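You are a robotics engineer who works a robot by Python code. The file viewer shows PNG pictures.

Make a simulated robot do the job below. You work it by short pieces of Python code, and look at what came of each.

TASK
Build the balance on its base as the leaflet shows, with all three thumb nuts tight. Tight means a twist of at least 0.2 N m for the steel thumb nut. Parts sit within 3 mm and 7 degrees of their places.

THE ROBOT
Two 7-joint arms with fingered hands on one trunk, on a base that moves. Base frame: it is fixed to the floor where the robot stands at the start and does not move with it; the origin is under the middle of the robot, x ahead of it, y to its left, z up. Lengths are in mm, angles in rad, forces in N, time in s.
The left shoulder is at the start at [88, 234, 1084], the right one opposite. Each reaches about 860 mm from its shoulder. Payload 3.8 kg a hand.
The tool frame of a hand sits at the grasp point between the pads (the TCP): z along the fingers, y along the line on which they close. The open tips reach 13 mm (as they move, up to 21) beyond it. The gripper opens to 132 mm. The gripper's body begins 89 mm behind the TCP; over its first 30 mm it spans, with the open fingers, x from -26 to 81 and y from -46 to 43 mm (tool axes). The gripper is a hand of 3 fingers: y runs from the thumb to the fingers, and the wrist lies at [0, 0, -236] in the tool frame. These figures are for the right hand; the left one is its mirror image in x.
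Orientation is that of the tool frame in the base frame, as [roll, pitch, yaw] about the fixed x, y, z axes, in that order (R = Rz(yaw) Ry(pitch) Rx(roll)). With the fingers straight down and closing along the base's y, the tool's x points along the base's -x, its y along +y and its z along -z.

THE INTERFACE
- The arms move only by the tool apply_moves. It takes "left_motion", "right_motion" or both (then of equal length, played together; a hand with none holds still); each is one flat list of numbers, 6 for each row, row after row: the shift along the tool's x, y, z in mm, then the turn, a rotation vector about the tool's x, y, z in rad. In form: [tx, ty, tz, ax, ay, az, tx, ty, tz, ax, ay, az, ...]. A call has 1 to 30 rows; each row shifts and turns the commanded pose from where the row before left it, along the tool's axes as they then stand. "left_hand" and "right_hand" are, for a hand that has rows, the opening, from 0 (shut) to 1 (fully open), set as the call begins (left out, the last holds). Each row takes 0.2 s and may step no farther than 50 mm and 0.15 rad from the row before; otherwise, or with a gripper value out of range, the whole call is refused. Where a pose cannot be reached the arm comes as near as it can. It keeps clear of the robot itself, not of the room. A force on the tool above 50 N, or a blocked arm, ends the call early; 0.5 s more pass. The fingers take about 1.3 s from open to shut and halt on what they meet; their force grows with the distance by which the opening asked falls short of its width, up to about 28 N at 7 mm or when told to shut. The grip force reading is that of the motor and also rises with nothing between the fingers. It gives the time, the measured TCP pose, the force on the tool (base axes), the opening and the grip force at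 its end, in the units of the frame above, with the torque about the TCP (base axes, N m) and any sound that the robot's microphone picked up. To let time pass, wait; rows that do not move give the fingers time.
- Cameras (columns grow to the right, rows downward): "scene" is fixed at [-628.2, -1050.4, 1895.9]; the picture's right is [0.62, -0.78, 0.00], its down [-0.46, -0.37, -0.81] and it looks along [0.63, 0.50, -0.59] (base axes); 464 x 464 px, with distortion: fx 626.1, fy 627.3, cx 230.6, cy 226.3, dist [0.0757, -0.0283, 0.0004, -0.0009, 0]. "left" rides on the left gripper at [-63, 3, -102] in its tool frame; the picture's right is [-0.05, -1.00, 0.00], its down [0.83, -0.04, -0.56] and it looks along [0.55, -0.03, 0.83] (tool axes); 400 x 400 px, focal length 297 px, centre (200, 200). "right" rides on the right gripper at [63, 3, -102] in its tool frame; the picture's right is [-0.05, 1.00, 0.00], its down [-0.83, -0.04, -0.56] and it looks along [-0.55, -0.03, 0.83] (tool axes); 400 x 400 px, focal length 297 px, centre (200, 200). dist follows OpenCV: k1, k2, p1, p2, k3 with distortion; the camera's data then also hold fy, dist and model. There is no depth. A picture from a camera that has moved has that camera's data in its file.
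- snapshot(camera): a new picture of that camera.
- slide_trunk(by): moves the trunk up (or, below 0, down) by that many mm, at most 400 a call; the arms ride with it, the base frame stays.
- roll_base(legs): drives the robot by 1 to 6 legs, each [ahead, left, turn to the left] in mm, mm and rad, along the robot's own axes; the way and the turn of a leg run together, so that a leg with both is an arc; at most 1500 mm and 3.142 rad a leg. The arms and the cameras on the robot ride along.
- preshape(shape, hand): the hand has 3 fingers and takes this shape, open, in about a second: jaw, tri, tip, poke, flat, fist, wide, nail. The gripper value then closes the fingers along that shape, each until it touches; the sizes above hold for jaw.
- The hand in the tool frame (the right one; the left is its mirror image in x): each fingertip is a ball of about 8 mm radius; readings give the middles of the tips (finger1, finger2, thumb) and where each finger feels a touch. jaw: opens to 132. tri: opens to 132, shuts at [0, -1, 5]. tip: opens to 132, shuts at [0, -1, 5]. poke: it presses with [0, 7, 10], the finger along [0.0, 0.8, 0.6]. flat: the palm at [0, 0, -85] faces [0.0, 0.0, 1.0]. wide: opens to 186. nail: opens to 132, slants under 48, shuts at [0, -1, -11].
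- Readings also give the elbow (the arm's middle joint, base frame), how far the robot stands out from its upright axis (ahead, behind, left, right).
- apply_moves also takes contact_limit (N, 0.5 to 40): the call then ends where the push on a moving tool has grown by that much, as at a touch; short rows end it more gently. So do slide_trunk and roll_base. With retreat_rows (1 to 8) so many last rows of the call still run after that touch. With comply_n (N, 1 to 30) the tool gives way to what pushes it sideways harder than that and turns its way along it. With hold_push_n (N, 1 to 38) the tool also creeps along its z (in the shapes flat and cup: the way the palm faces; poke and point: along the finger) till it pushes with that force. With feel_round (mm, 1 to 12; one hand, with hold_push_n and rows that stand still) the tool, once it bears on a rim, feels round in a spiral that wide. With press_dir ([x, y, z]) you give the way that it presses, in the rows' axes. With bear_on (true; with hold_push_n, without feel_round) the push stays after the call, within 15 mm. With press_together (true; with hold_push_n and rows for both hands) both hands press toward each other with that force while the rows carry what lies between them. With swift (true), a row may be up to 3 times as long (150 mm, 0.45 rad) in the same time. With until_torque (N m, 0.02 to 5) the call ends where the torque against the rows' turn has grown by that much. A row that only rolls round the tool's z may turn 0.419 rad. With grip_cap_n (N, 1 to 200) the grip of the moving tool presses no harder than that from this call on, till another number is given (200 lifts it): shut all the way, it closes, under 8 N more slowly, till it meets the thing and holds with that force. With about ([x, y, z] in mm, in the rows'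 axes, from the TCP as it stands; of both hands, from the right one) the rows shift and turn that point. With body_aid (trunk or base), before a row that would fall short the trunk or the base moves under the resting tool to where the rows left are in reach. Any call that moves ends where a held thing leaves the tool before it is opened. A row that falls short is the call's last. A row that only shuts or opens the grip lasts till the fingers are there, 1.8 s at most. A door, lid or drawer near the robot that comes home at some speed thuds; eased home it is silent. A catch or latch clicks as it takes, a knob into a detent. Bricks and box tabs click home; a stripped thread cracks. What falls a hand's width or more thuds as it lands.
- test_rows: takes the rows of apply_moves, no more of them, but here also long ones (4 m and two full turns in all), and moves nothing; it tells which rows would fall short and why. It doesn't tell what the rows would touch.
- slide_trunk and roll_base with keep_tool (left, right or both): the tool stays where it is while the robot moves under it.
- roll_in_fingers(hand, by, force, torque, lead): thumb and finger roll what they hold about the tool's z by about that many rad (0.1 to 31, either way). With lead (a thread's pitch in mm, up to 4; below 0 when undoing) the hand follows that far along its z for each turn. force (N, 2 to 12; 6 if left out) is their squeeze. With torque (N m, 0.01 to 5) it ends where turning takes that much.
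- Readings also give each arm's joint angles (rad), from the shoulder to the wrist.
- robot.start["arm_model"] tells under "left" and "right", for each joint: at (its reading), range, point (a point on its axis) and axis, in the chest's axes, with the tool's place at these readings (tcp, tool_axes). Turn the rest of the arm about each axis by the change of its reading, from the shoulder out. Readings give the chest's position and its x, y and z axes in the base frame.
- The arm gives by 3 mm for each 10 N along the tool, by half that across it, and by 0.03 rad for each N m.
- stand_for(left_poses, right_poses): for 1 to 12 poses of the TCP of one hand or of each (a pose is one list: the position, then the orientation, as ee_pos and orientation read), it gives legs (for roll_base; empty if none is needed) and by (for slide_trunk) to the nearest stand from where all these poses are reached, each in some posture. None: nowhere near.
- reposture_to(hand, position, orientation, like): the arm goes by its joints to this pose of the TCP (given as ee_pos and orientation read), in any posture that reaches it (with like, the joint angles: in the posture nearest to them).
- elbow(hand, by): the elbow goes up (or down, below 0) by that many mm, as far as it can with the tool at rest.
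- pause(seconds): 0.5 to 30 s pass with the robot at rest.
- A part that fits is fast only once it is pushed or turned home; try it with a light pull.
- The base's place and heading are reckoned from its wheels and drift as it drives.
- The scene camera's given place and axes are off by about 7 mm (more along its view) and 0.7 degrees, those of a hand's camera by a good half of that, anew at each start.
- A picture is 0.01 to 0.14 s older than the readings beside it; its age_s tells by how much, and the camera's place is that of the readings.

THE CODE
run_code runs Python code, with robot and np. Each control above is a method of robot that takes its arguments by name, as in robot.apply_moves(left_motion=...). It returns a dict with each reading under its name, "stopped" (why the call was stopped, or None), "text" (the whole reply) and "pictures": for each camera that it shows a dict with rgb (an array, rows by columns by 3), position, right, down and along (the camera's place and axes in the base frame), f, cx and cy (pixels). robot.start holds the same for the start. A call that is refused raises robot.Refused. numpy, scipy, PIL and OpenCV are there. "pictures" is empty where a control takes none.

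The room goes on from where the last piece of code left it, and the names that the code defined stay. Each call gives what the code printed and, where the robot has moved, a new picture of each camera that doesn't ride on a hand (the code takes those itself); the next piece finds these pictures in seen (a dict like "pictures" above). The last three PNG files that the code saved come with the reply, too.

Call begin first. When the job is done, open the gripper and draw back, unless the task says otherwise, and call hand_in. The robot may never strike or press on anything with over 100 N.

Request:
begin()

```text
The code runs in /workdir/runs/start0.
clock: 0.0
left_ee_pos: [437.3, -47.3, 970.5]
left_orientation: [-3.141, 0.0, -3.14]
left_force: [-0.1, -0.4, -0.1]
left_torque: [-0.03, -0.02, 0.03]
left_grip_width: 132.1
left_grip_force: 0.0
left_shape: jaw
left_fingertips: [[-11.3, 74.2, 4.9], [11.3, 73.8, 4.4], [-0.5, -74.9, 3.5]]
left_joint angles: [2.133, 0.583, -1.096, 1.649, -1.405, 1.792, -0.002]
left_elbow: [407.8, 242.1, 1135.4]
right_ee_pos: [272.7, -398.6, 1062.9]
right_orientation: [-3.141, 0.001, 3.14]
right_force: [-0.4, 0.1, -0.4]
right_torque: [-0.02, 0.01, -0.02]
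right_grip_width: 131.9
right_grip_force: 0.1
right_shape: jaw
right_fingertips: [[12.0, 74.2, 5.3], [-11.9, 74.0, 5.4], [-0.2, -75.0, 4.6]]
right_joint angles: [-0.714, 1.684, 1.852, 2.135, -0.988, 2.011, 2.3]
right_elbow: [60.3, -554.8, 1157.1]
trunk travel left (down, up): [-375.0, 107.0]
robot x, y, heading: [-2.7, 0.3, -0.006]
stands out: [524.0, 280.0, 315.0, 628.0]
chest position: [41.1, -0.5, 1073.8]
chest axes: [[0.8929, 0.0, -0.4503], [0.0, 1.0, 0.0], [0.4503, 0.0, 0.8929]]
at 0 s; pictures: scene
```

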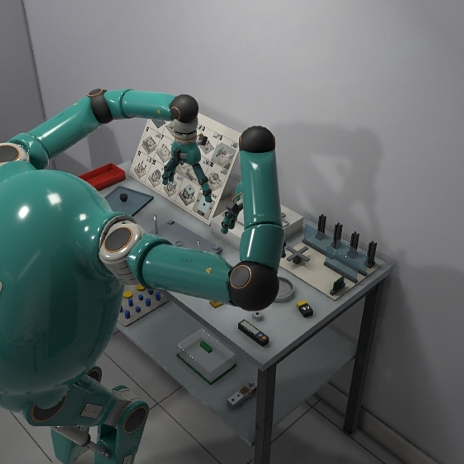

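```python
from PIL import Image
import json
print(robot.start.keys())
print(robot.start['arm_model'])
def save(p,name,s=2):
    im=Image.fromarray(np.asarray(p['rgb']).astype(np.uint8))
    im=im.resize((im.width*s,im.height*s),Image.LANCZOS); im.save(name)
for c in ['left','right','scene']:
    r=robot.snapshot(camera=c)
    p=r['pictures'][c]
    print({k:v for k,v in p.items() if k!='rgb'})
    save(p,c+'.png')
print(r.keys()); print(r['text'])
```

```text
dict_keys(['stopped', 'text', 'clock', 'left_ee_pos', 'left_orientation', 'left_force', 'left_torque', 'left_grip_width', 'left_grip_force', 'left_shape', 'left_fingertips', 'left_joint angles', 'left_elbow', 'right_ee_pos', 'right_orientation', 'right_force', 'right_torque', 'right_grip_width', 'right_grip_force', 'right_shape', 'right_fingertips', 'right_joint angles', 'right_elbow', 'trunk travel left (down, up)', 'robot x, y, heading', 'stands out', 'chest position', 'chest axes', 'pictures', 'arm_model'])
{'left': {'at': [2.13209, 0.58311, -1.09589, 1.65003, -1.40412, 1.7928, -0.00227], 'range': [[-1.15192, 2.96706], [-0.40143, 2.56563], [-2.56563, 2.56563], [0.03491, 2.51327], [-2.86234, 2.86234], [-2.00713, 2.00713], [-3.00197, 3.00197]], 'point': [[20.0, 173.9, 0.0], [37.3, 233.7, 29.9], [115.9, 244.9, 85.1], [298.4, 242.3, 221.1], [313.0, 150.6, 257.3], [293.3, -46.8, 297.4], [318.0, -46.8, 248.2]], 'axis': [[0.0, -0.9553, -0.2955], [-0.5322, -0.2502, 0.8088], [-0.8129, -0.1158, -0.5708], [0.5814, -0.2171, -0.7841], [0.0974, 0.9754, -0.1978], [0.893, 0.0021, 0.4501], [-0.4501, 0.0004, 0.893]], 'slides': [False, False, False, False, False, False, False], 'tcp': [399.7, -46.9, 86.3], 'tool_axes': [[-0.893, 0.0002, -0.4501], [0.0003, 1.0, -0.0002], [0.4501, -0.0004, -0.893]]}, 'right': {'at': [-0.71401, 1.68442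, 1.8511, 2.13454, -0.98768, 2.00992, 2.30052], 'range': [[-1.15192, 2.96706], [-0.40143, 2.56563], [-2.56563, 2.56563], [0.03491, 2.51327], [-2.86234, 2.86234], [-2.00713, 2.00713], [-3.00197, 3.00197]], 'point': [[20.0, -173.9, 0.0], [6.6, -241.4, 4.8], [-5.1, -336.2, 19.9], [-20.3, -554.7, 82.1], [22.2, -520.2, 165.4], [105.4, -398.1, 303.7], [130.2, -398.1, 254.6]], 'axis': [[0.0, -0.9553, 0.2955], [-0.7557, 0.1935, 0.6257], [-0.1213, -0.9802, 0.1567], [-0.9042, 0.1742, 0.3899], [0.4109, 0.6035, 0.6833], [-0.595, 0.7454, -0.3006], [0.4505, -0.0004, -0.8928]], 'slides': [False, False, False, False, False, False, False], 'tcp': [211.9, -398.2, 92.7], 'tool_axes': [[-0.8928, 0.0001, -0.4505], [0.0003, 1.0, -0.0003], [0.4505, -0.0004, -0.8928]]}}
{'position': array([ 498.8,  -44.4, 1074.1]), 'right': array([ 5.150e-02, -9.987e-01, -8.000e-04]), 'down': array([-0.8306, -0.0433,  0.5552]), 'along': array([-0.5545, -0.0278, -0.8317]), 'f': 297.2, 'cx': 200.0, 'cy': 200.0, 'age_s': 0.034}
{'position': array([ 209.3, -396.4, 1162. ]), 'right': array([ 5.160e-02,  9.986e-01, -7.000e-04]), 'down': array([ 0.8306, -0.0425,  0.5554]), 'along': array([ 0.5546, -0.0293, -0.8316]), 'f': 297.2, 'cx': 200.0, 'cy': 200.0, 'age_s': 0.03}
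{'position': array([ -628.2, -1050.4,  1895.9]), 'right': array([ 0.624 , -0.7814,  0.    ]), 'down': array([-0.4636, -0.3702, -0.805 ]), 'along': array([ 0.6291,  0.5023, -0.5933]), 'f': 626.1, 'cx': 230.6, 'cy': 226.3, 'fy': 627.3, 'dist': array([ 0.0757, -0.0283,  0.0004, -0.0009,  0.    ]), 'model': 'radial', 'age_s': 0.037}
dict_keys(['stopped', 'text', 'taken', 'pictures'])
taken
at 0 s; pictures: left.png, right.png, scene.png
```

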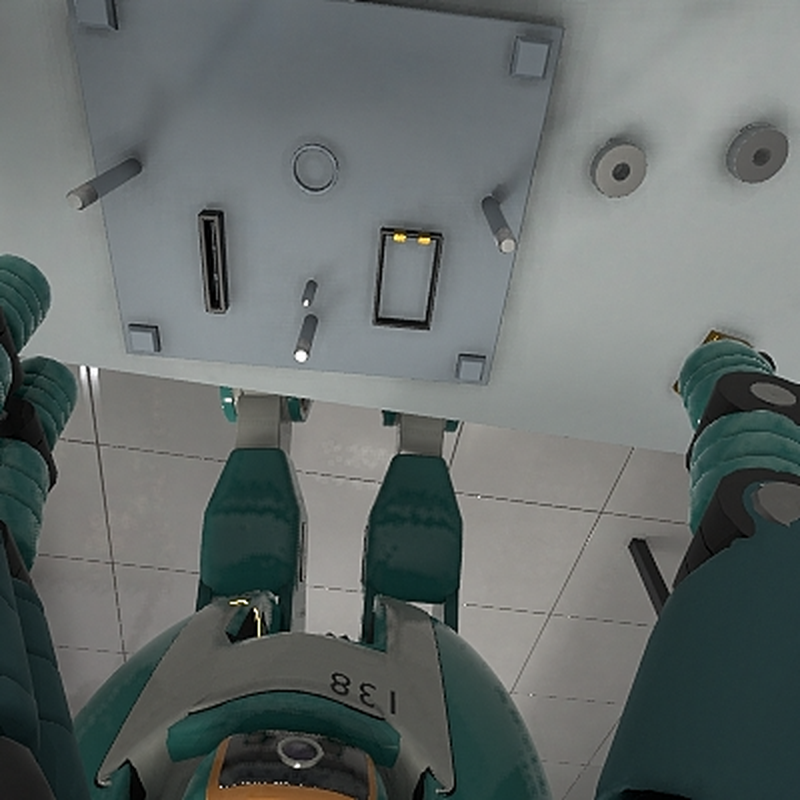

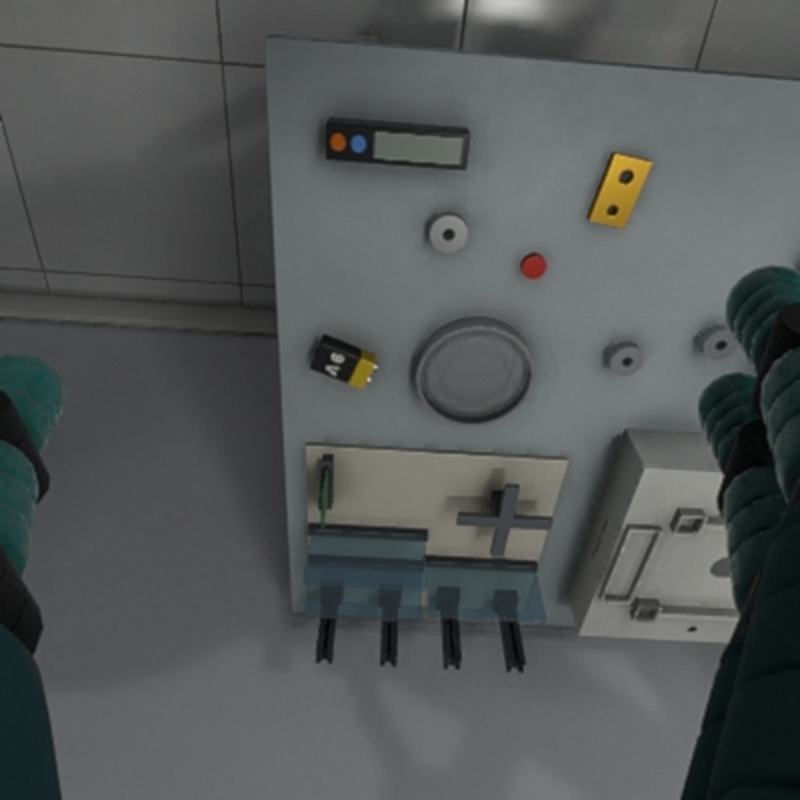

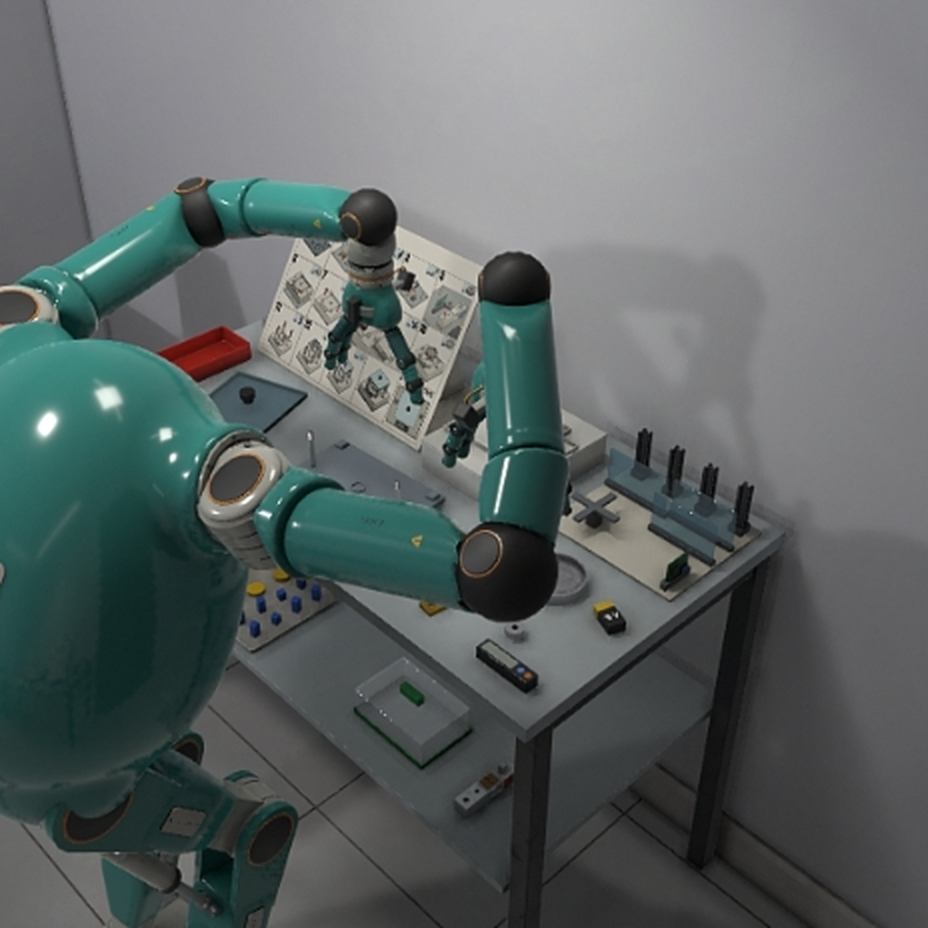

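```python
import cv2
from scipy.spatial.transform import Rotation as Rot
from PIL import ImageDraw
np.set_printoptions(precision=3,suppress=True,linewidth=160)
ST={'r':robot.start}
def upd(r):
    if 'left_ee_pos' in r or 'right_ee_pos' in r:
        d=dict(ST['r']); d.update(r); ST['r']=d
    return r
def pose(h):
    r=ST['r']; return np.array(r[h+'_ee_pos'],float), Rot.from_euler('xyz',r[h+'_orientation']).as_matrix()
def ray(p,u,v):
    if 'dist' in p:
        K=np.array([[p['f'],0,p['cx']],[0,p['fy'],p['cy']],[0,0,1]])
        x,y=cv2.undistortPoints(np.array([[[u,v]]],float),K,np.array(p['dist']))[0,0]
    else:
        x=(u-p['cx'])/p['f']; y=(v-p['cy'])/p['f']
    d=np.array(p['right'])*x+np.array(p['down'])*y+np.array(p['along'])
    return np.array(p['position'],float), d/np.linalg.norm(d)
def onz(p,u,v,z):
    o,d=ray(p,u,v); return o+d*(z-o[2])/d[2]
def proj(p,X):
    X=np.atleast_2d(np.array(X,float))-p['position']
    c=np.stack([X@p['right'],X@p['down'],X@p['along']],1)
    if 'dist' in p:
        K=np.array([[p['f'],0,p['cx']],[0,p['fy'],p['cy']],[0,0,1]])
        return cv2.projectPoints(c,np.zeros(3),np.zeros(3),K,np.array(p['dist']))[0][:,0].squeeze()
    return np.stack([p['cx']+p['f']*c[:,0]/c[:,2],p['cy']+p['f']*c[:,1]/c[:,2]],1).squeeze()
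def tri(*obs):
    A=np.zeros((3,3));b=np.zeros(3);rs=[]
    for p,u,v in obs:
        o,d=ray(p,u,v); M=np.eye(3)-np.outer(d,d); A+=M; b+=M@o; rs.append((o,M))
    X=np.linalg.solve(A,b)
    return X,[round(float(np.linalg.norm(M@(X-o))),1) for o,M in rs]
P={}
def snap(c,key=None,s=2,show=True):
    p=robot.snapshot(camera=c)['pictures'][c]
    key=key or c
    P[key]=p
    if show: save(p,key+'.png',s)
    return p
L0=snap('left','L0',show=False);R0=snap('right','R0',show=False);S0=snap('scene','S0',show=False)
print(tri((L0,621/2,172/2),(R0,721/2,344/2)))
print(tri((L0,762/2,157/2),(R0,627/2,361/2)))
print(tri((S0,514/2,627/2),(R0,448/2,234/2)))
print(tri((S0,531/2,728/2),(R0,267/2,37/2)))
for uv in [(262,345),(419,447),(245,335)]:
    print(onz(S0,uv[0]/2,uv[1]/2,830))
```

```text
(array([ 435.939, -161.195,  760.327]), [2.9, 2.9])
(array([ 446.884, -230.318,  759.93 ]), [3.5, 3.5])
(array([ 346.357, -366.315,  737.958]), [4.4, 4.4])
(array([ 222.212, -479.293,  732.972]), [0.3, 0.3])
[529.862 286.824 830.   ]
[474.64  -91.912 830.   ]
[534.362 330.921 830.   ]
at 0 s; pictures: none, as the robot has not moved
```

```python
for uv in [(262,345),(419,447),(245,335),(781,530),(531,728),(640,430),(745,485)]:
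    print(uv,onz(S0,uv[0]/2,uv[1]/2,745))
for uv in [(72,0),(563,28),(488,383),(128,353),(316,167),(135,165),(492,203),(311,318)]:
    print(uv,onz(L0,uv[0]/2,uv[1]/2,750))
def rows_to(p0,R0_,p1,R1,step=40,astep=0.14,n=None):
    rv=Rot.from_matrix(R0_.T@R1).as_rotvec()
    d=np.array(p1,float)-p0
    if n is None: n=max(1,int(np.ceil(np.linalg.norm(d)/step)),int(np.ceil(np.linalg.norm(rv)/astep)))
    rows=[];R=R0_.copy()
    dR=Rot.from_rotvec(rv/n).as_matrix()
    for i in range(n):
        rows.append(list(R.T@d/n)+list(rv/n)); R=R@dR
    return rows
def flat(rows): return [float(x) for r in rows for x in r]
def Rdown(yaw=0.0):
    # yaw=0: tool x along -X, y along +Y
    return Rot.from_euler('z',yaw).as_matrix()@np.diag([-1.,1,-1])
def brief(r,h=None):
    for hh in ([h] if h else ['left','right']):
        print(hh,'pos',r[hh+'_ee_pos'],'ori',r[hh+'_orientation'],'F',r[hh+'_force'],'T',r.get(hh+'_torque'),'w',r[hh+'_grip_width'],'gf',r[hh+'_grip_force'])
    if r.get('stopped'): print('STOPPED:',r['stopped'])
```

```text
(262, 345) [622.211 393.461 745.   ]
(419, 447) [562.585 -15.478 745.   ]
(245, 335) [627.071 441.074 745.   ]
(781, 530) [ 731.492 -547.415  745.   ]
(531, 728) [ 213.175 -485.011  745.   ]
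(640, 430) [ 816.248 -259.984  745.   ]
(745, 485) [ 792.887 -457.602  745.   ]
(72, 0) [492.353 104.2   750.   ]
(563, 28) [ 493.152 -119.853  750.   ]
(488, 383) [ 298.796 -111.085  750.   ]
(128, 353) [309.062 115.804 750.   ]
(316, 167) [425.842  -4.148 750.   ]
(135, 165) [421.98   89.628 750.   ]
(492, 203) [412.259 -98.008 750.   ]
(311, 318) [339.055   1.176 750.   ]
at 0 s; pictures: none, as the robot has not moved
```

```python
def Ry(a): return Rot.from_euler('y',a).as_matrix()
def Rz(a): return Rot.from_euler('z',a).as_matrix()
def Rx(a): return Rot.from_euler('x',a).as_matrix()
def test(h,p1,R1):
    p0,R0_=pose(h)
    rows=rows_to(p0,R0_,p1,R1)
    r=robot.test_rows(**{h+'_motion':flat(rows)})
    print(r['text'])
R1=Ry(-1.35)@Rdown(0)
print(R1)
test('left',[430,190,980],R1)
test('left',[480,190,960],R1)
test('left',[430,190,980],Rdown(np.pi-0.01))
test('left',[430,190,980],Rdown(-np.pi+0.01))
```

```text
[[-0.219  0.     0.976]
 [ 0.     1.     0.   ]
 [-0.976  0.    -0.219]]
left hand would fall short: row 6, 7, 8, 9, 10 (row 6: joint 4, 6 at its end (1 is at the shoulder); short by 12.0 mm and 0.07 rad; the last pose is in reach with the trunk moved by -300.0 mm; with body_aid the robot looks for a place from which the rows are in reach)
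left fingertips at the last pose, as now bent (base frame): [[437.0, 264.0, 992.0], [432.0, 264.0, 968.0], [434.0, 115.0, 980.0]]
left hand would fall short: row 7, 8, 9, 10 (row 7: joint 4 at its end (1 is at the shoulder); short by 23.0 mm and 0.122 rad; the last pose is in reach with the trunk moved by 100.0 mm; with body_aid the robot looks for a place from which the rows are in reach)
left fingertips at the last pose, as now bent (base frame): [[487.0, 264.0, 972.0], [482.0, 264.0, 948.0], [484.0, 115.0, 960.0]]
every row is in reach
left fingertips at the last pose, as now bent (base frame): [[417.0, 117.0, 976.0], [441.0, 116.0, 976.0], [431.0, 265.0, 976.0]]
left hand would fall short: row 21, 22, 23 (row 21: joint 6, 7 at its end (1 is at the shoulder); short by 3.0 mm and 0.035 rad; another posture of the arm reaches the last pose; with body_aid the robot looks for a place from which the rows are in reach)
left fingertips at the last pose, as now bent (base frame): [[418.0, 116.0, 976.0], [442.0, 117.0, 976.0], [429.0, 265.0, 976.0]]
at 0 s; pictures: scene
```

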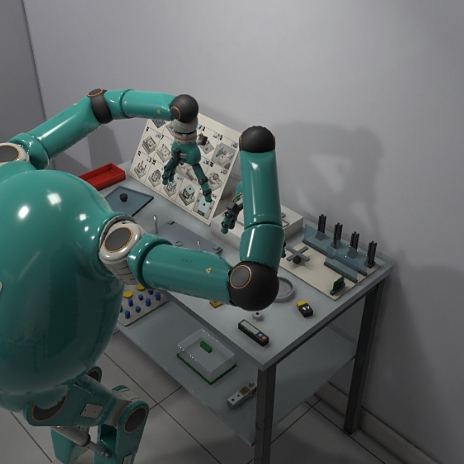

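```python
def go(h,p1=None,R1=None,step=40,astep=0.14,n=None,quiet=False,hand=None,**kw):
    p0,R0_=pose(h)
    if p1 is None: p1=p0
    if R1 is None: R1=R0_
    rows=rows_to(p0,R0_,p1,R1,step,astep,n)
    for i in range(0,len(rows),30):
        a={h+'_motion':flat(rows[i:i+30])}; a.update(kw)
        if hand is not None: a[h+'_hand']=hand
        r=upd(robot.apply_moves(**a))
        if r.get('stopped'): break
    if not quiet or r.get('stopped'): brief(r,h)
    ST['last']=r
    return r
r=go('left',[430,190,1000],Rdown(np.pi-0.01))
print(r['text'])
R1=Ry(-0.4)@Rdown(np.pi-0.01)
test('left',[480,190,980],R1)
r=go('left',[480,190,980],R1)
p=snap('left','a',show=False)
Image.fromarray(p['rgb'][::-1,::-1]).resize((1000,1000),Image.LANCZOS).save('a.png')
```

```text
left pos [429.8, 190.3, 1001.3] ori [-3.141, 0.0, -0.009] F [0.1, -0.1, -0.2] T [0.02, 0.01, 0.0] w 132.1 gf 0.0
clock: 5.1
left_ee_pos: [429.8, 190.3, 1001.3]
left_orientation: [-3.141, 0.0, -0.009]
left_force: [0.1, -0.1, -0.2]
left_torque: [0.02, 0.01, 0.0]
left_grip_width: 132.1
left_grip_force: 0.0
left_shape: jaw
left_fingertips: [[-11.3, 74.2, 4.9], [11.3, 73.8, 4.4], [-0.5, -74.9, 3.5]]
left_joint angles: [2.258, 1.37, -1.339, 2.039, -1.15, 1.656, 2.752]
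left_elbow: [290.3, 454.4, 1200.1]
right_ee_pos: [272.7, -398.5, 1062.7]
right_orientation: [-3.141, 0.001, 3.14]
right_force: [-0.3, 0.7, 0.2]
right_torque: [0.03, 0.02, 0.0]
right_grip_width: 131.9
right_grip_force: 0.1
right_shape: jaw
right_fingertips: [[12.0, 74.2, 5.3], [-11.9, 74.0, 5.4], [-0.2, -75.0, 4.6]]
right_joint angles: [-0.703, 1.684, 1.836, 2.136, -0.99, 2.009, 2.302]
right_elbow: [60.3, -554.8, 1157.1]
left joints allow a turn about the tool's z of: [5.76, -0.175]
trunk travel left (down, up): [-375.0, 107.0]
robot x, y, heading: [-2.7, 0.3, -0.006]
stands out: [476.0, 280.0, 520.0, 628.0]
chest position: [40.3, 0.3, 1075.5]
chest axes: [[0.8937, 0.0, -0.4486], [0.0, 1.0, 0.0], [0.4486, 0.0, 0.8937]]
every row is in reach
left fingertips at the last pose, as now bent (base frame): [[470.0, 116.0, 970.0], [492.0, 116.0, 980.0], [482.0, 265.0, 976.0]]
left pos [480.1, 190.3, 978.7] ori [-3.139, -0.401, -0.006] F [0.2, 0.6, -1.2] T [0.0, 0.02, -0.01] w 132.1 gf 0.1
at 6 s; pictures: scene, a.png
```

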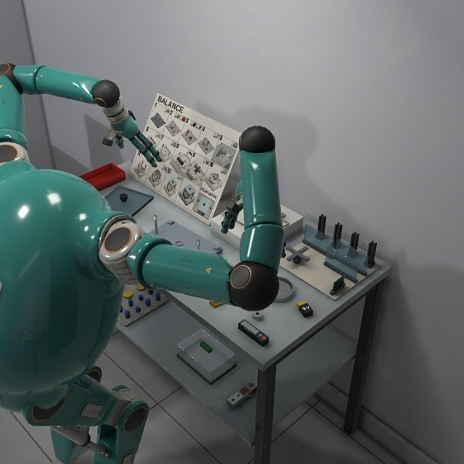

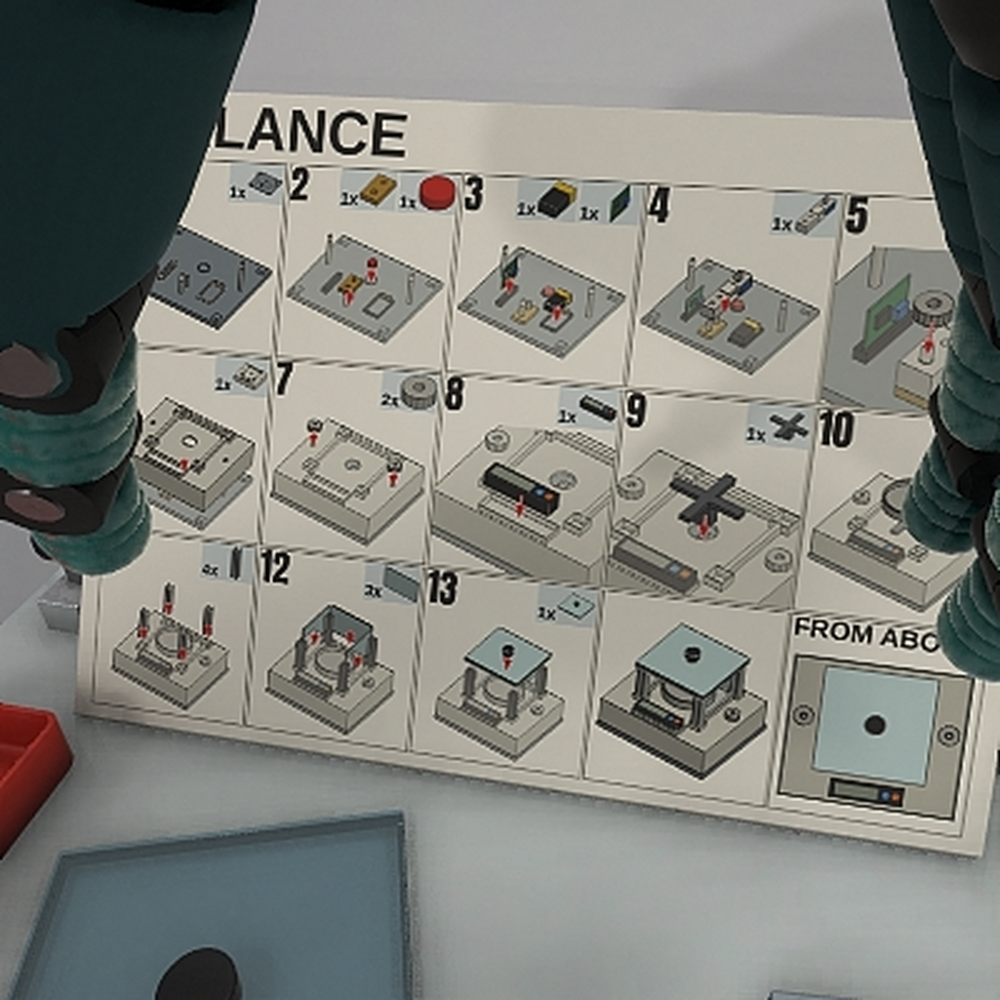

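```python
def inv(u,v,s=2.5): return (400-u/s-0.5,400-v/s-0.5)
A=P['a']; S1=snap('scene','S1',show=False)
print(A['position'])
print(tri((A,*inv(978,856)),(S1,209.5,223.5)))
print(tri((A,*inv(76,716)),(S1,129,173)))
save(S1,'s.png',3)
r=go('left',[490,90,980],R1)
p=snap('left','b',show=False)
Image.fromarray(p['rgb'][::-1,::-1]).resize((1000,1000),Image.LANCZOS).save('b.png')
```

```text
[ 381.5  186.7 1049.4]
(array([567.769, -15.757, 747.58 ]), [5.6, 5.6])
(array([640.109, 420.612, 725.924]), [3.2, 3.2])
left pos [489.3, 89.5, 981.4] ori [-3.133, -0.396, -0.017] F [-0.1, -0.4, 0.0] T [-0.01, -0.01, 0.01] w 132.1 gf 0.0
at 8 s; pictures: scene, s.png, b.png
```

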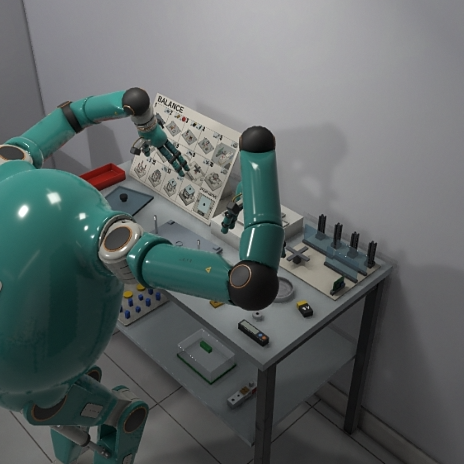

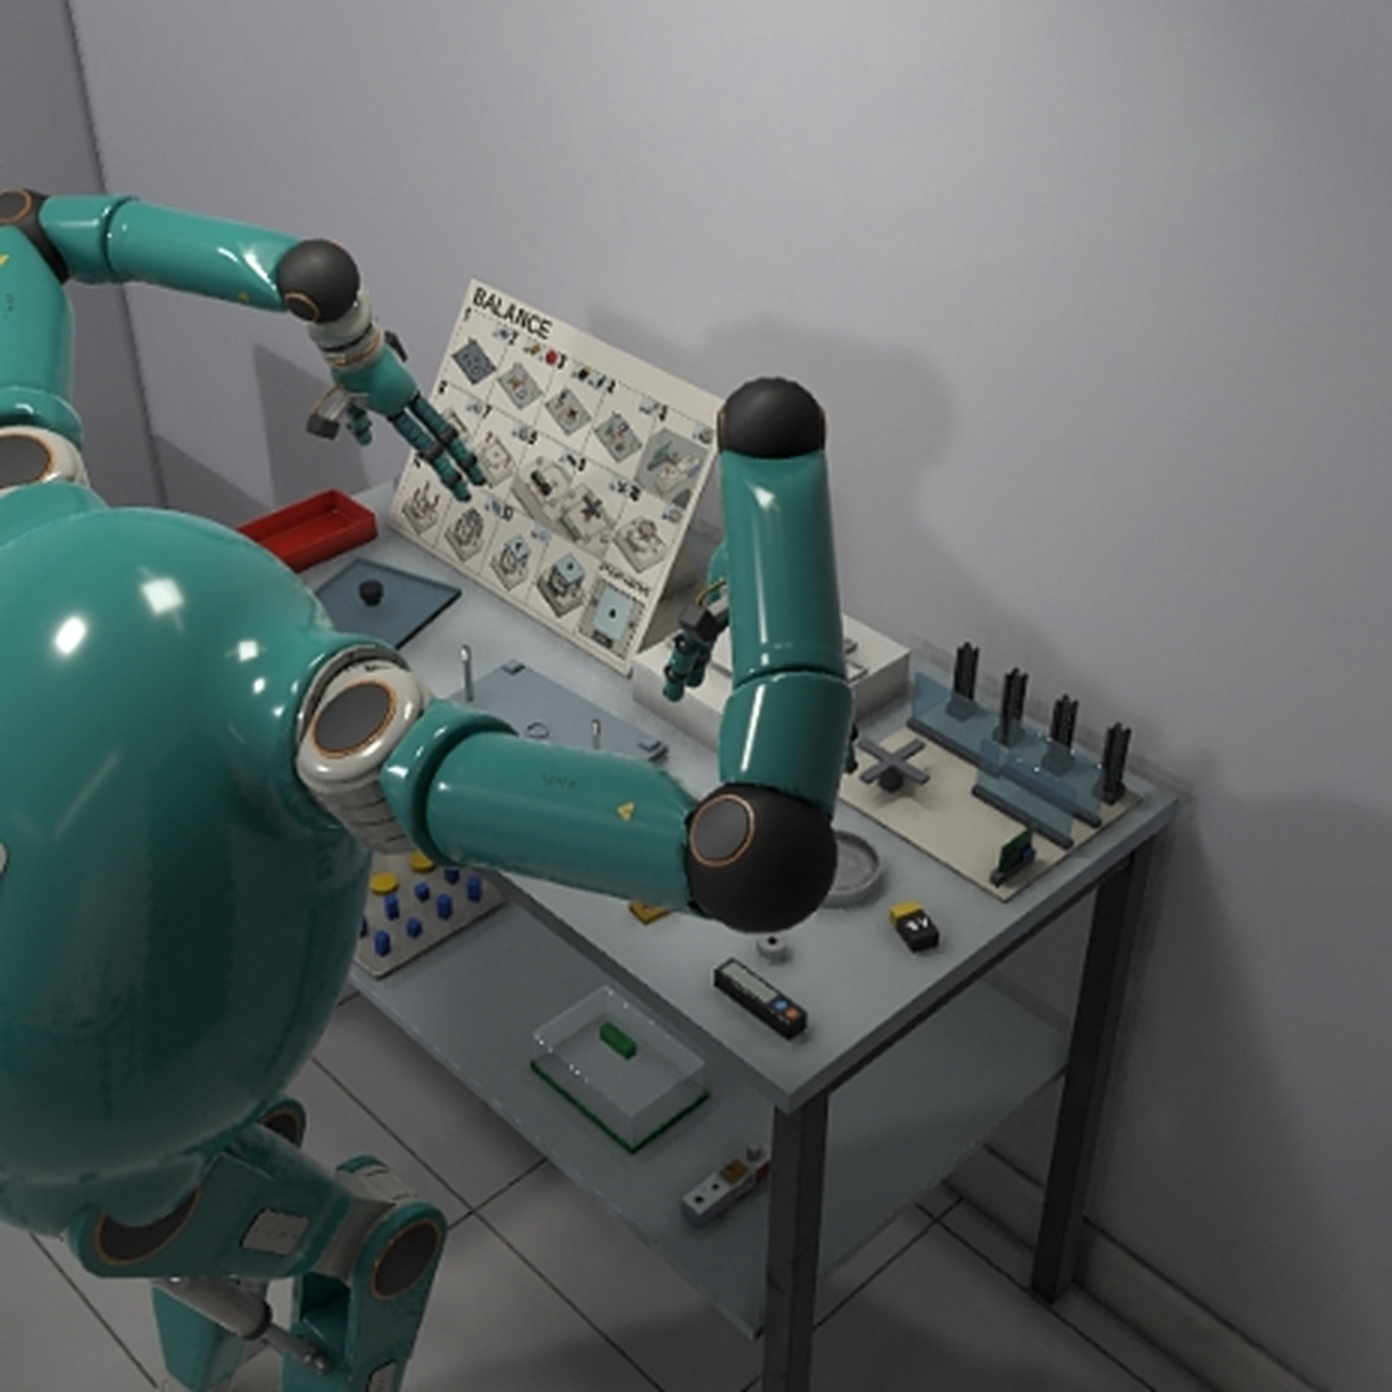

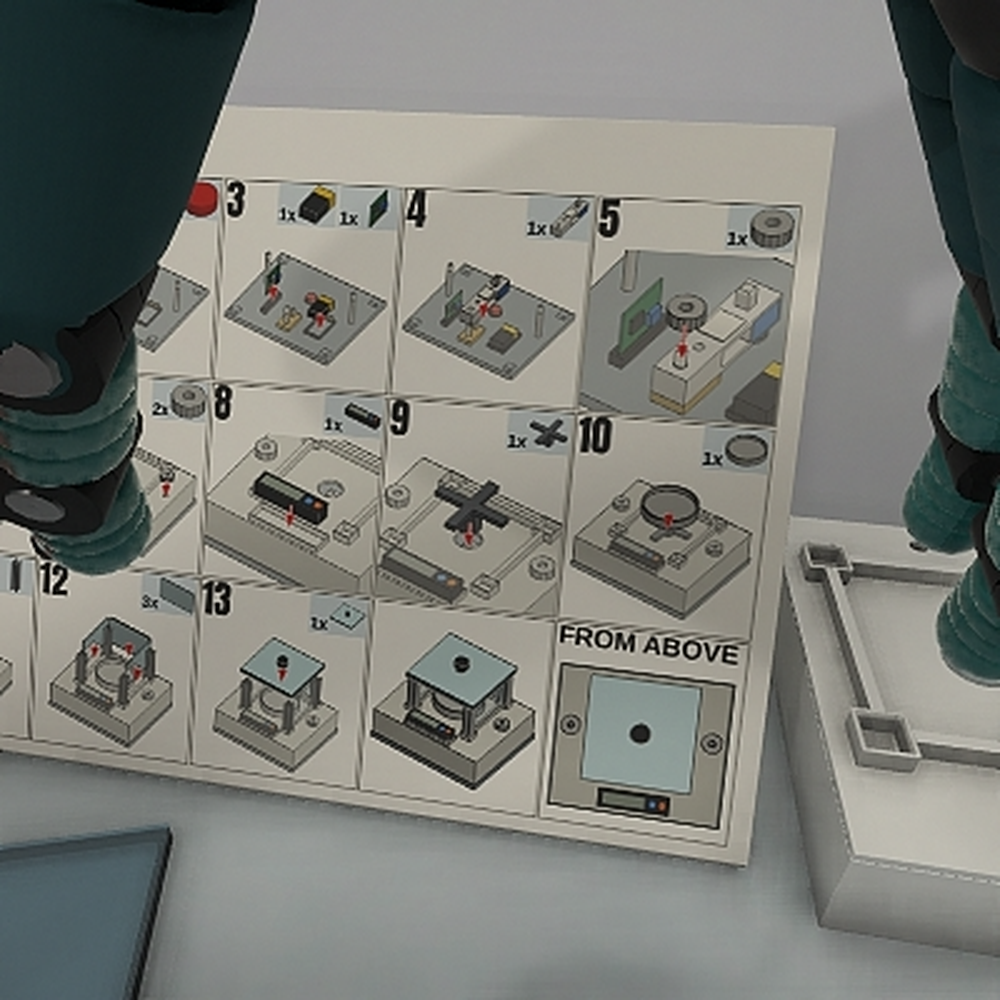

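```python
B=P['b']
m=[((978,856),(747,866)),((646,183),(405,188)),((845,195),(596,198)),((463,174),(226,180)),((795,611),(557,620)),((581,777),(358,788)),((410,751),(191,763)),((875,725),(640,734))]
X=[]
for a,b in m:
    x,e=tri((A,*inv(*a)),(B,*inv(*b))); X.append(x); print(x,e)
X=np.array(X); c=X.mean(0); nrm=np.linalg.svd(X-c)[2][2]; 
if nrm[0]>0: nrm=-nrm
print(c,nrm,(X-c)@nrm)
LC,LN=c,nrm
def onplane(p,u,v,c,n):
    o,d=ray(p,u,v); return o+d*((c-o)@n)/(d@n)
for uv in [(76,716),(365,280),(540,290),(730,300),(350,460),(520,480),(330,660)]: print(onplane(A,*inv(*uv),LC,LN))
print(onplane(B,*inv(835,127),LC,LN))
```

```text
[571.338 -16.385 751.595] [0.3, 0.3]
[726.261 136.084 988.   ] [0.7, 0.7]
[710.834  56.554 988.511] [0.5, 0.5]
[736.388 215.99  987.78 ] [0.6, 0.6]
[623.551  66.815 839.238] [0.2, 0.2]
[596.14  152.346 759.123] [0.1, 0.1]
[606.317 231.857 758.642] [0.2, 0.2]
[599.197  30.61  798.89 ] [0.1, 0.1]
[646.253 109.234 858.972] [-0.862  0.125  0.491] [-3.929 -2.198  1.385 -1.022  4.556 -0.466  0.488  1.185]
[625.865 404.202 747.992]
[717.416 259.632 945.453]
[706.626 179.824 946.875]
[695.9    99.184 948.624]
[677.159 264.598 873.568]
[665.552 185.336 873.419]
[630.864 271.962 790.481]
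[ 714.406  -33.441 1014.906]
at 8 s; pictures: none, as the robot has not moved
```

```python
CAM={'left':dict(p=np.array([-63,3,-102.]),along=np.array([0.5545,-0.0278,0.8317])),'right':dict(p=np.array([63,3,-102.]),along=np.array([-0.5546,-0.0293,0.8316]))}
ex=np.cross([0,0,1],LN); ex/=np.linalg.norm(ex)   # leaflet's right
ey=np.cross(LN,ex)  # up
print(ex,ey)
RL=Rz(-0.12)@Ry(-0.45)@Rdown(np.pi-0.01)
print(RL@CAM['left']['along'])
def cam_at(h,target,R,dist):
    return np.array(target,float)-R@CAM[h]['along']*dist-R@CAM[h]['p']
def rect(p,c,w,hh,res,ex,ey):
    us=(np.arange(int(w*res))/res-w/2); vs=(np.arange(int(hh*res))/res-hh/2)
    U,V=np.meshgrid(us,vs)
    X=np.array(c)+U[...,None]*ex-V[...,None]*ey
    uv=proj(p,X.reshape(-1,3)).reshape(U.shape+(2,)).astype(np.float32)
    return cv2.remap(np.ascontiguousarray(p['rgb']),uv[...,0]-0.5,uv[...,1]-0.5,cv2.INTER_LANCZOS4)
c3=np.array([706.6,179.8,946.9])
ims=[]
for k in [1.5,0,-1.5]:
    t=c3+ex*81*k-ey*25
    r=go('left',cam_at('left',t,RL,175),RL)
    p=snap('left','lf%g'%k,show=False)
    Image.fromarray(rect(p,t-ey*10,190,190,6,ex,ey)).save('lf%g.png'%k)
```

```text
[-0.144 -0.99   0.   ] [ 0.486 -0.071  0.871]
[ 0.858 -0.081 -0.508]
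left pos [627.9, 66.0, 949.7] ori [-3.139, -0.449, -0.128] F [-0.2, 0.1, 0.4] T [0.03, -0.01, -0.02] w 132.1 gf 0.0
left pos [645.8, 185.3, 949.8] ori [3.14, -0.453, -0.131] F [0.7, -0.2, 0.3] T [0.0, -0.01, -0.01] w 132.1 gf 0.0
left pos [661.4, 305.7, 947.8] ori [-3.13, -0.453, -0.139] F [-0.4, 0.3, 0.9] T [0.01, 0.03, 0.0] w 132.1 gf 0.1
at 12 s; pictures: scene, lf1.5.png, lf0.png, lf-1.5.png
```

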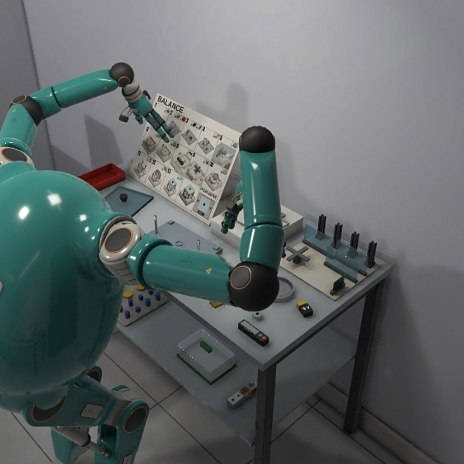

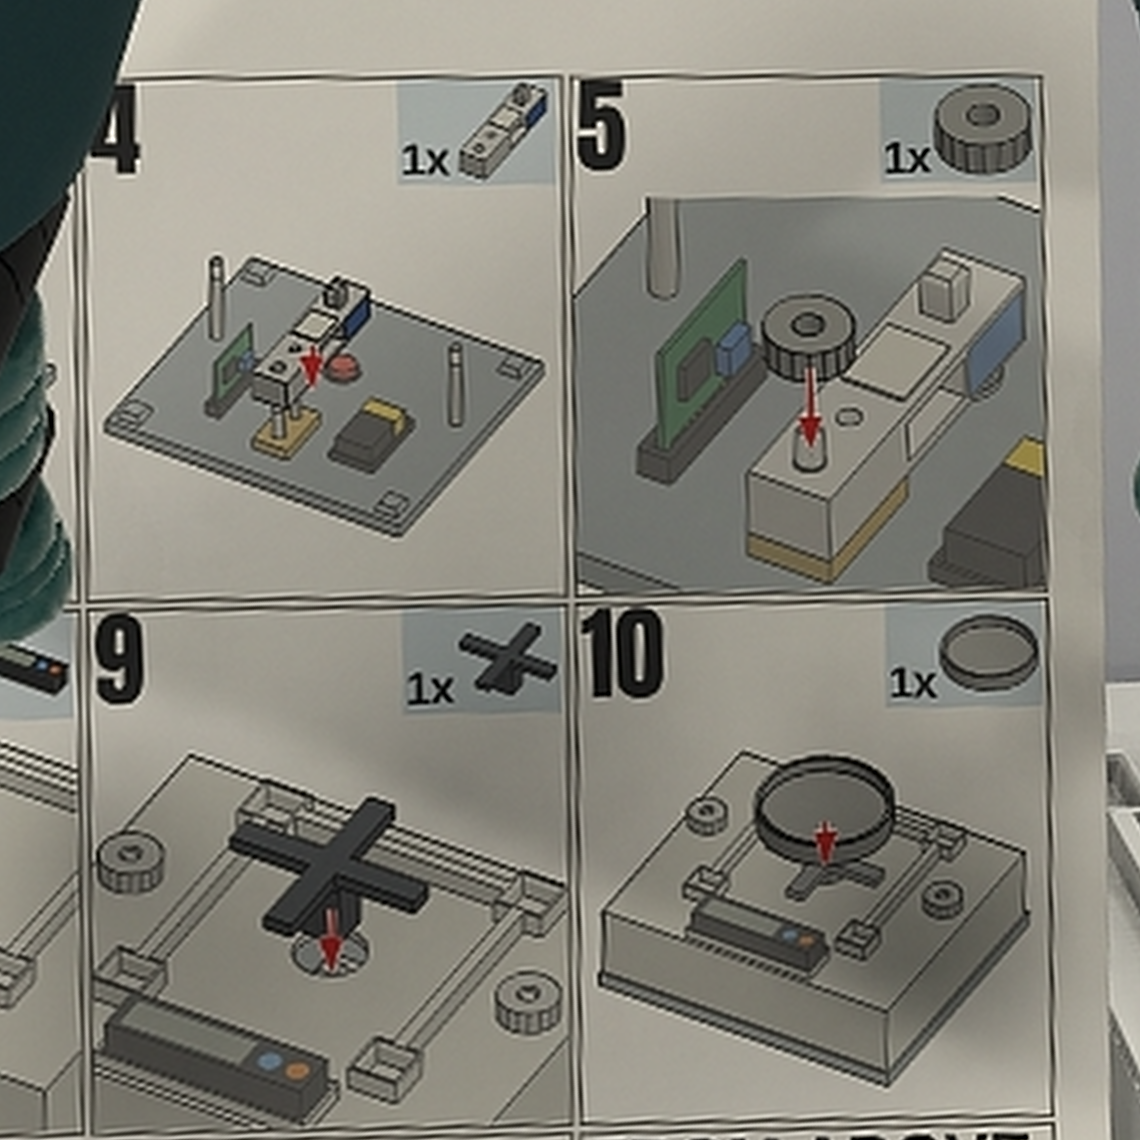

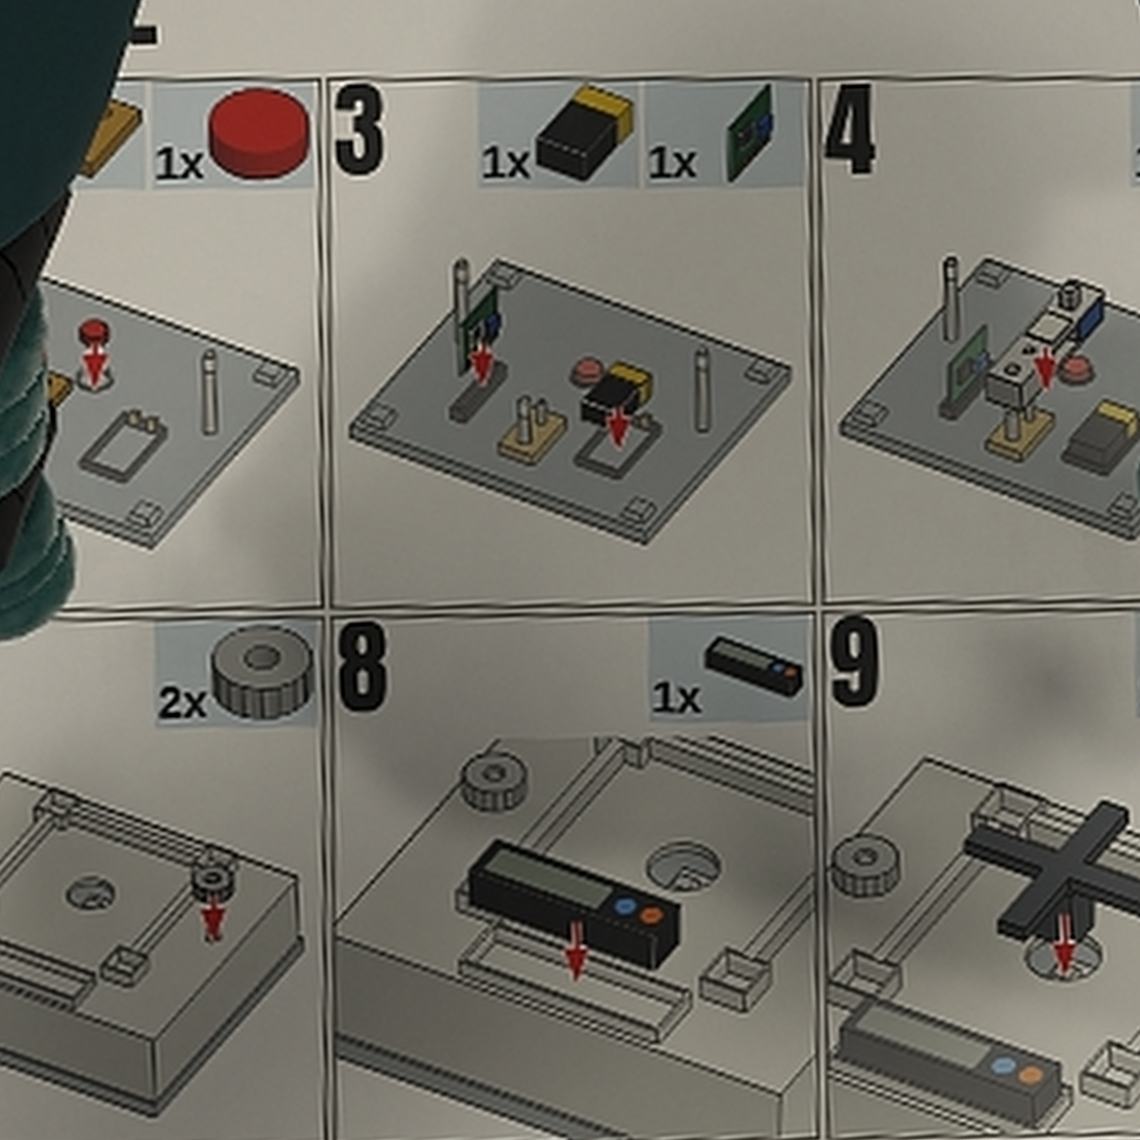

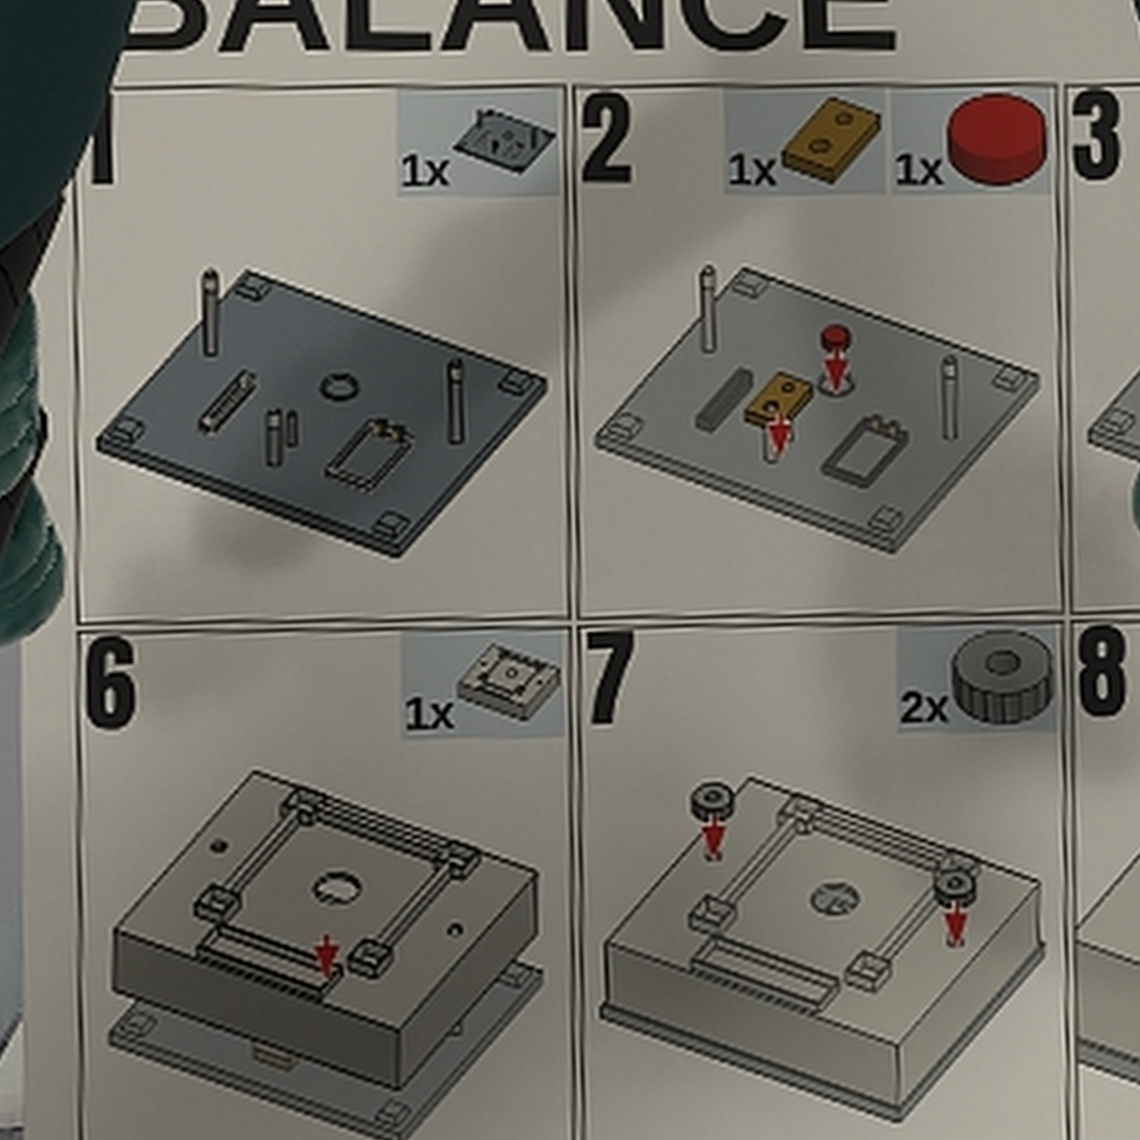

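```python
for k in [-1.5,0,1.5]:
    t=c3+ex*81*k-ey*135
    r=go('left',cam_at('left',t,RL,178),RL)
    p=snap('left','lg%g'%k,show=False)
    Image.fromarray(rect(p,t-ey*35,190,120,7,ex,ey)).save('lg%g.png'%k)
```

```text
left pos [605.4, 312.9, 855.4] ori [-3.137, -0.448, -0.135] F [0.6, 0.7, 0.1] T [-0.01, 0.01, -0.02] w 132.1 gf 0.2
left pos [591.1, 196.1, 855.4] ori [-3.135, -0.446, -0.124] F [0.2, 0.4, -0.2] T [0.02, -0.03, 0.01] w 132.1 gf 0.0
left pos [573.0, 72.8, 859.0] ori [-3.138, -0.454, -0.129] F [0.5, -0.3, -0.1] T [-0.04, 0.01, 0.02] w 132.1 gf 0.0
at 15 s; pictures: scene, lg-1.5.png, lg0.png, lg1.5.png
```

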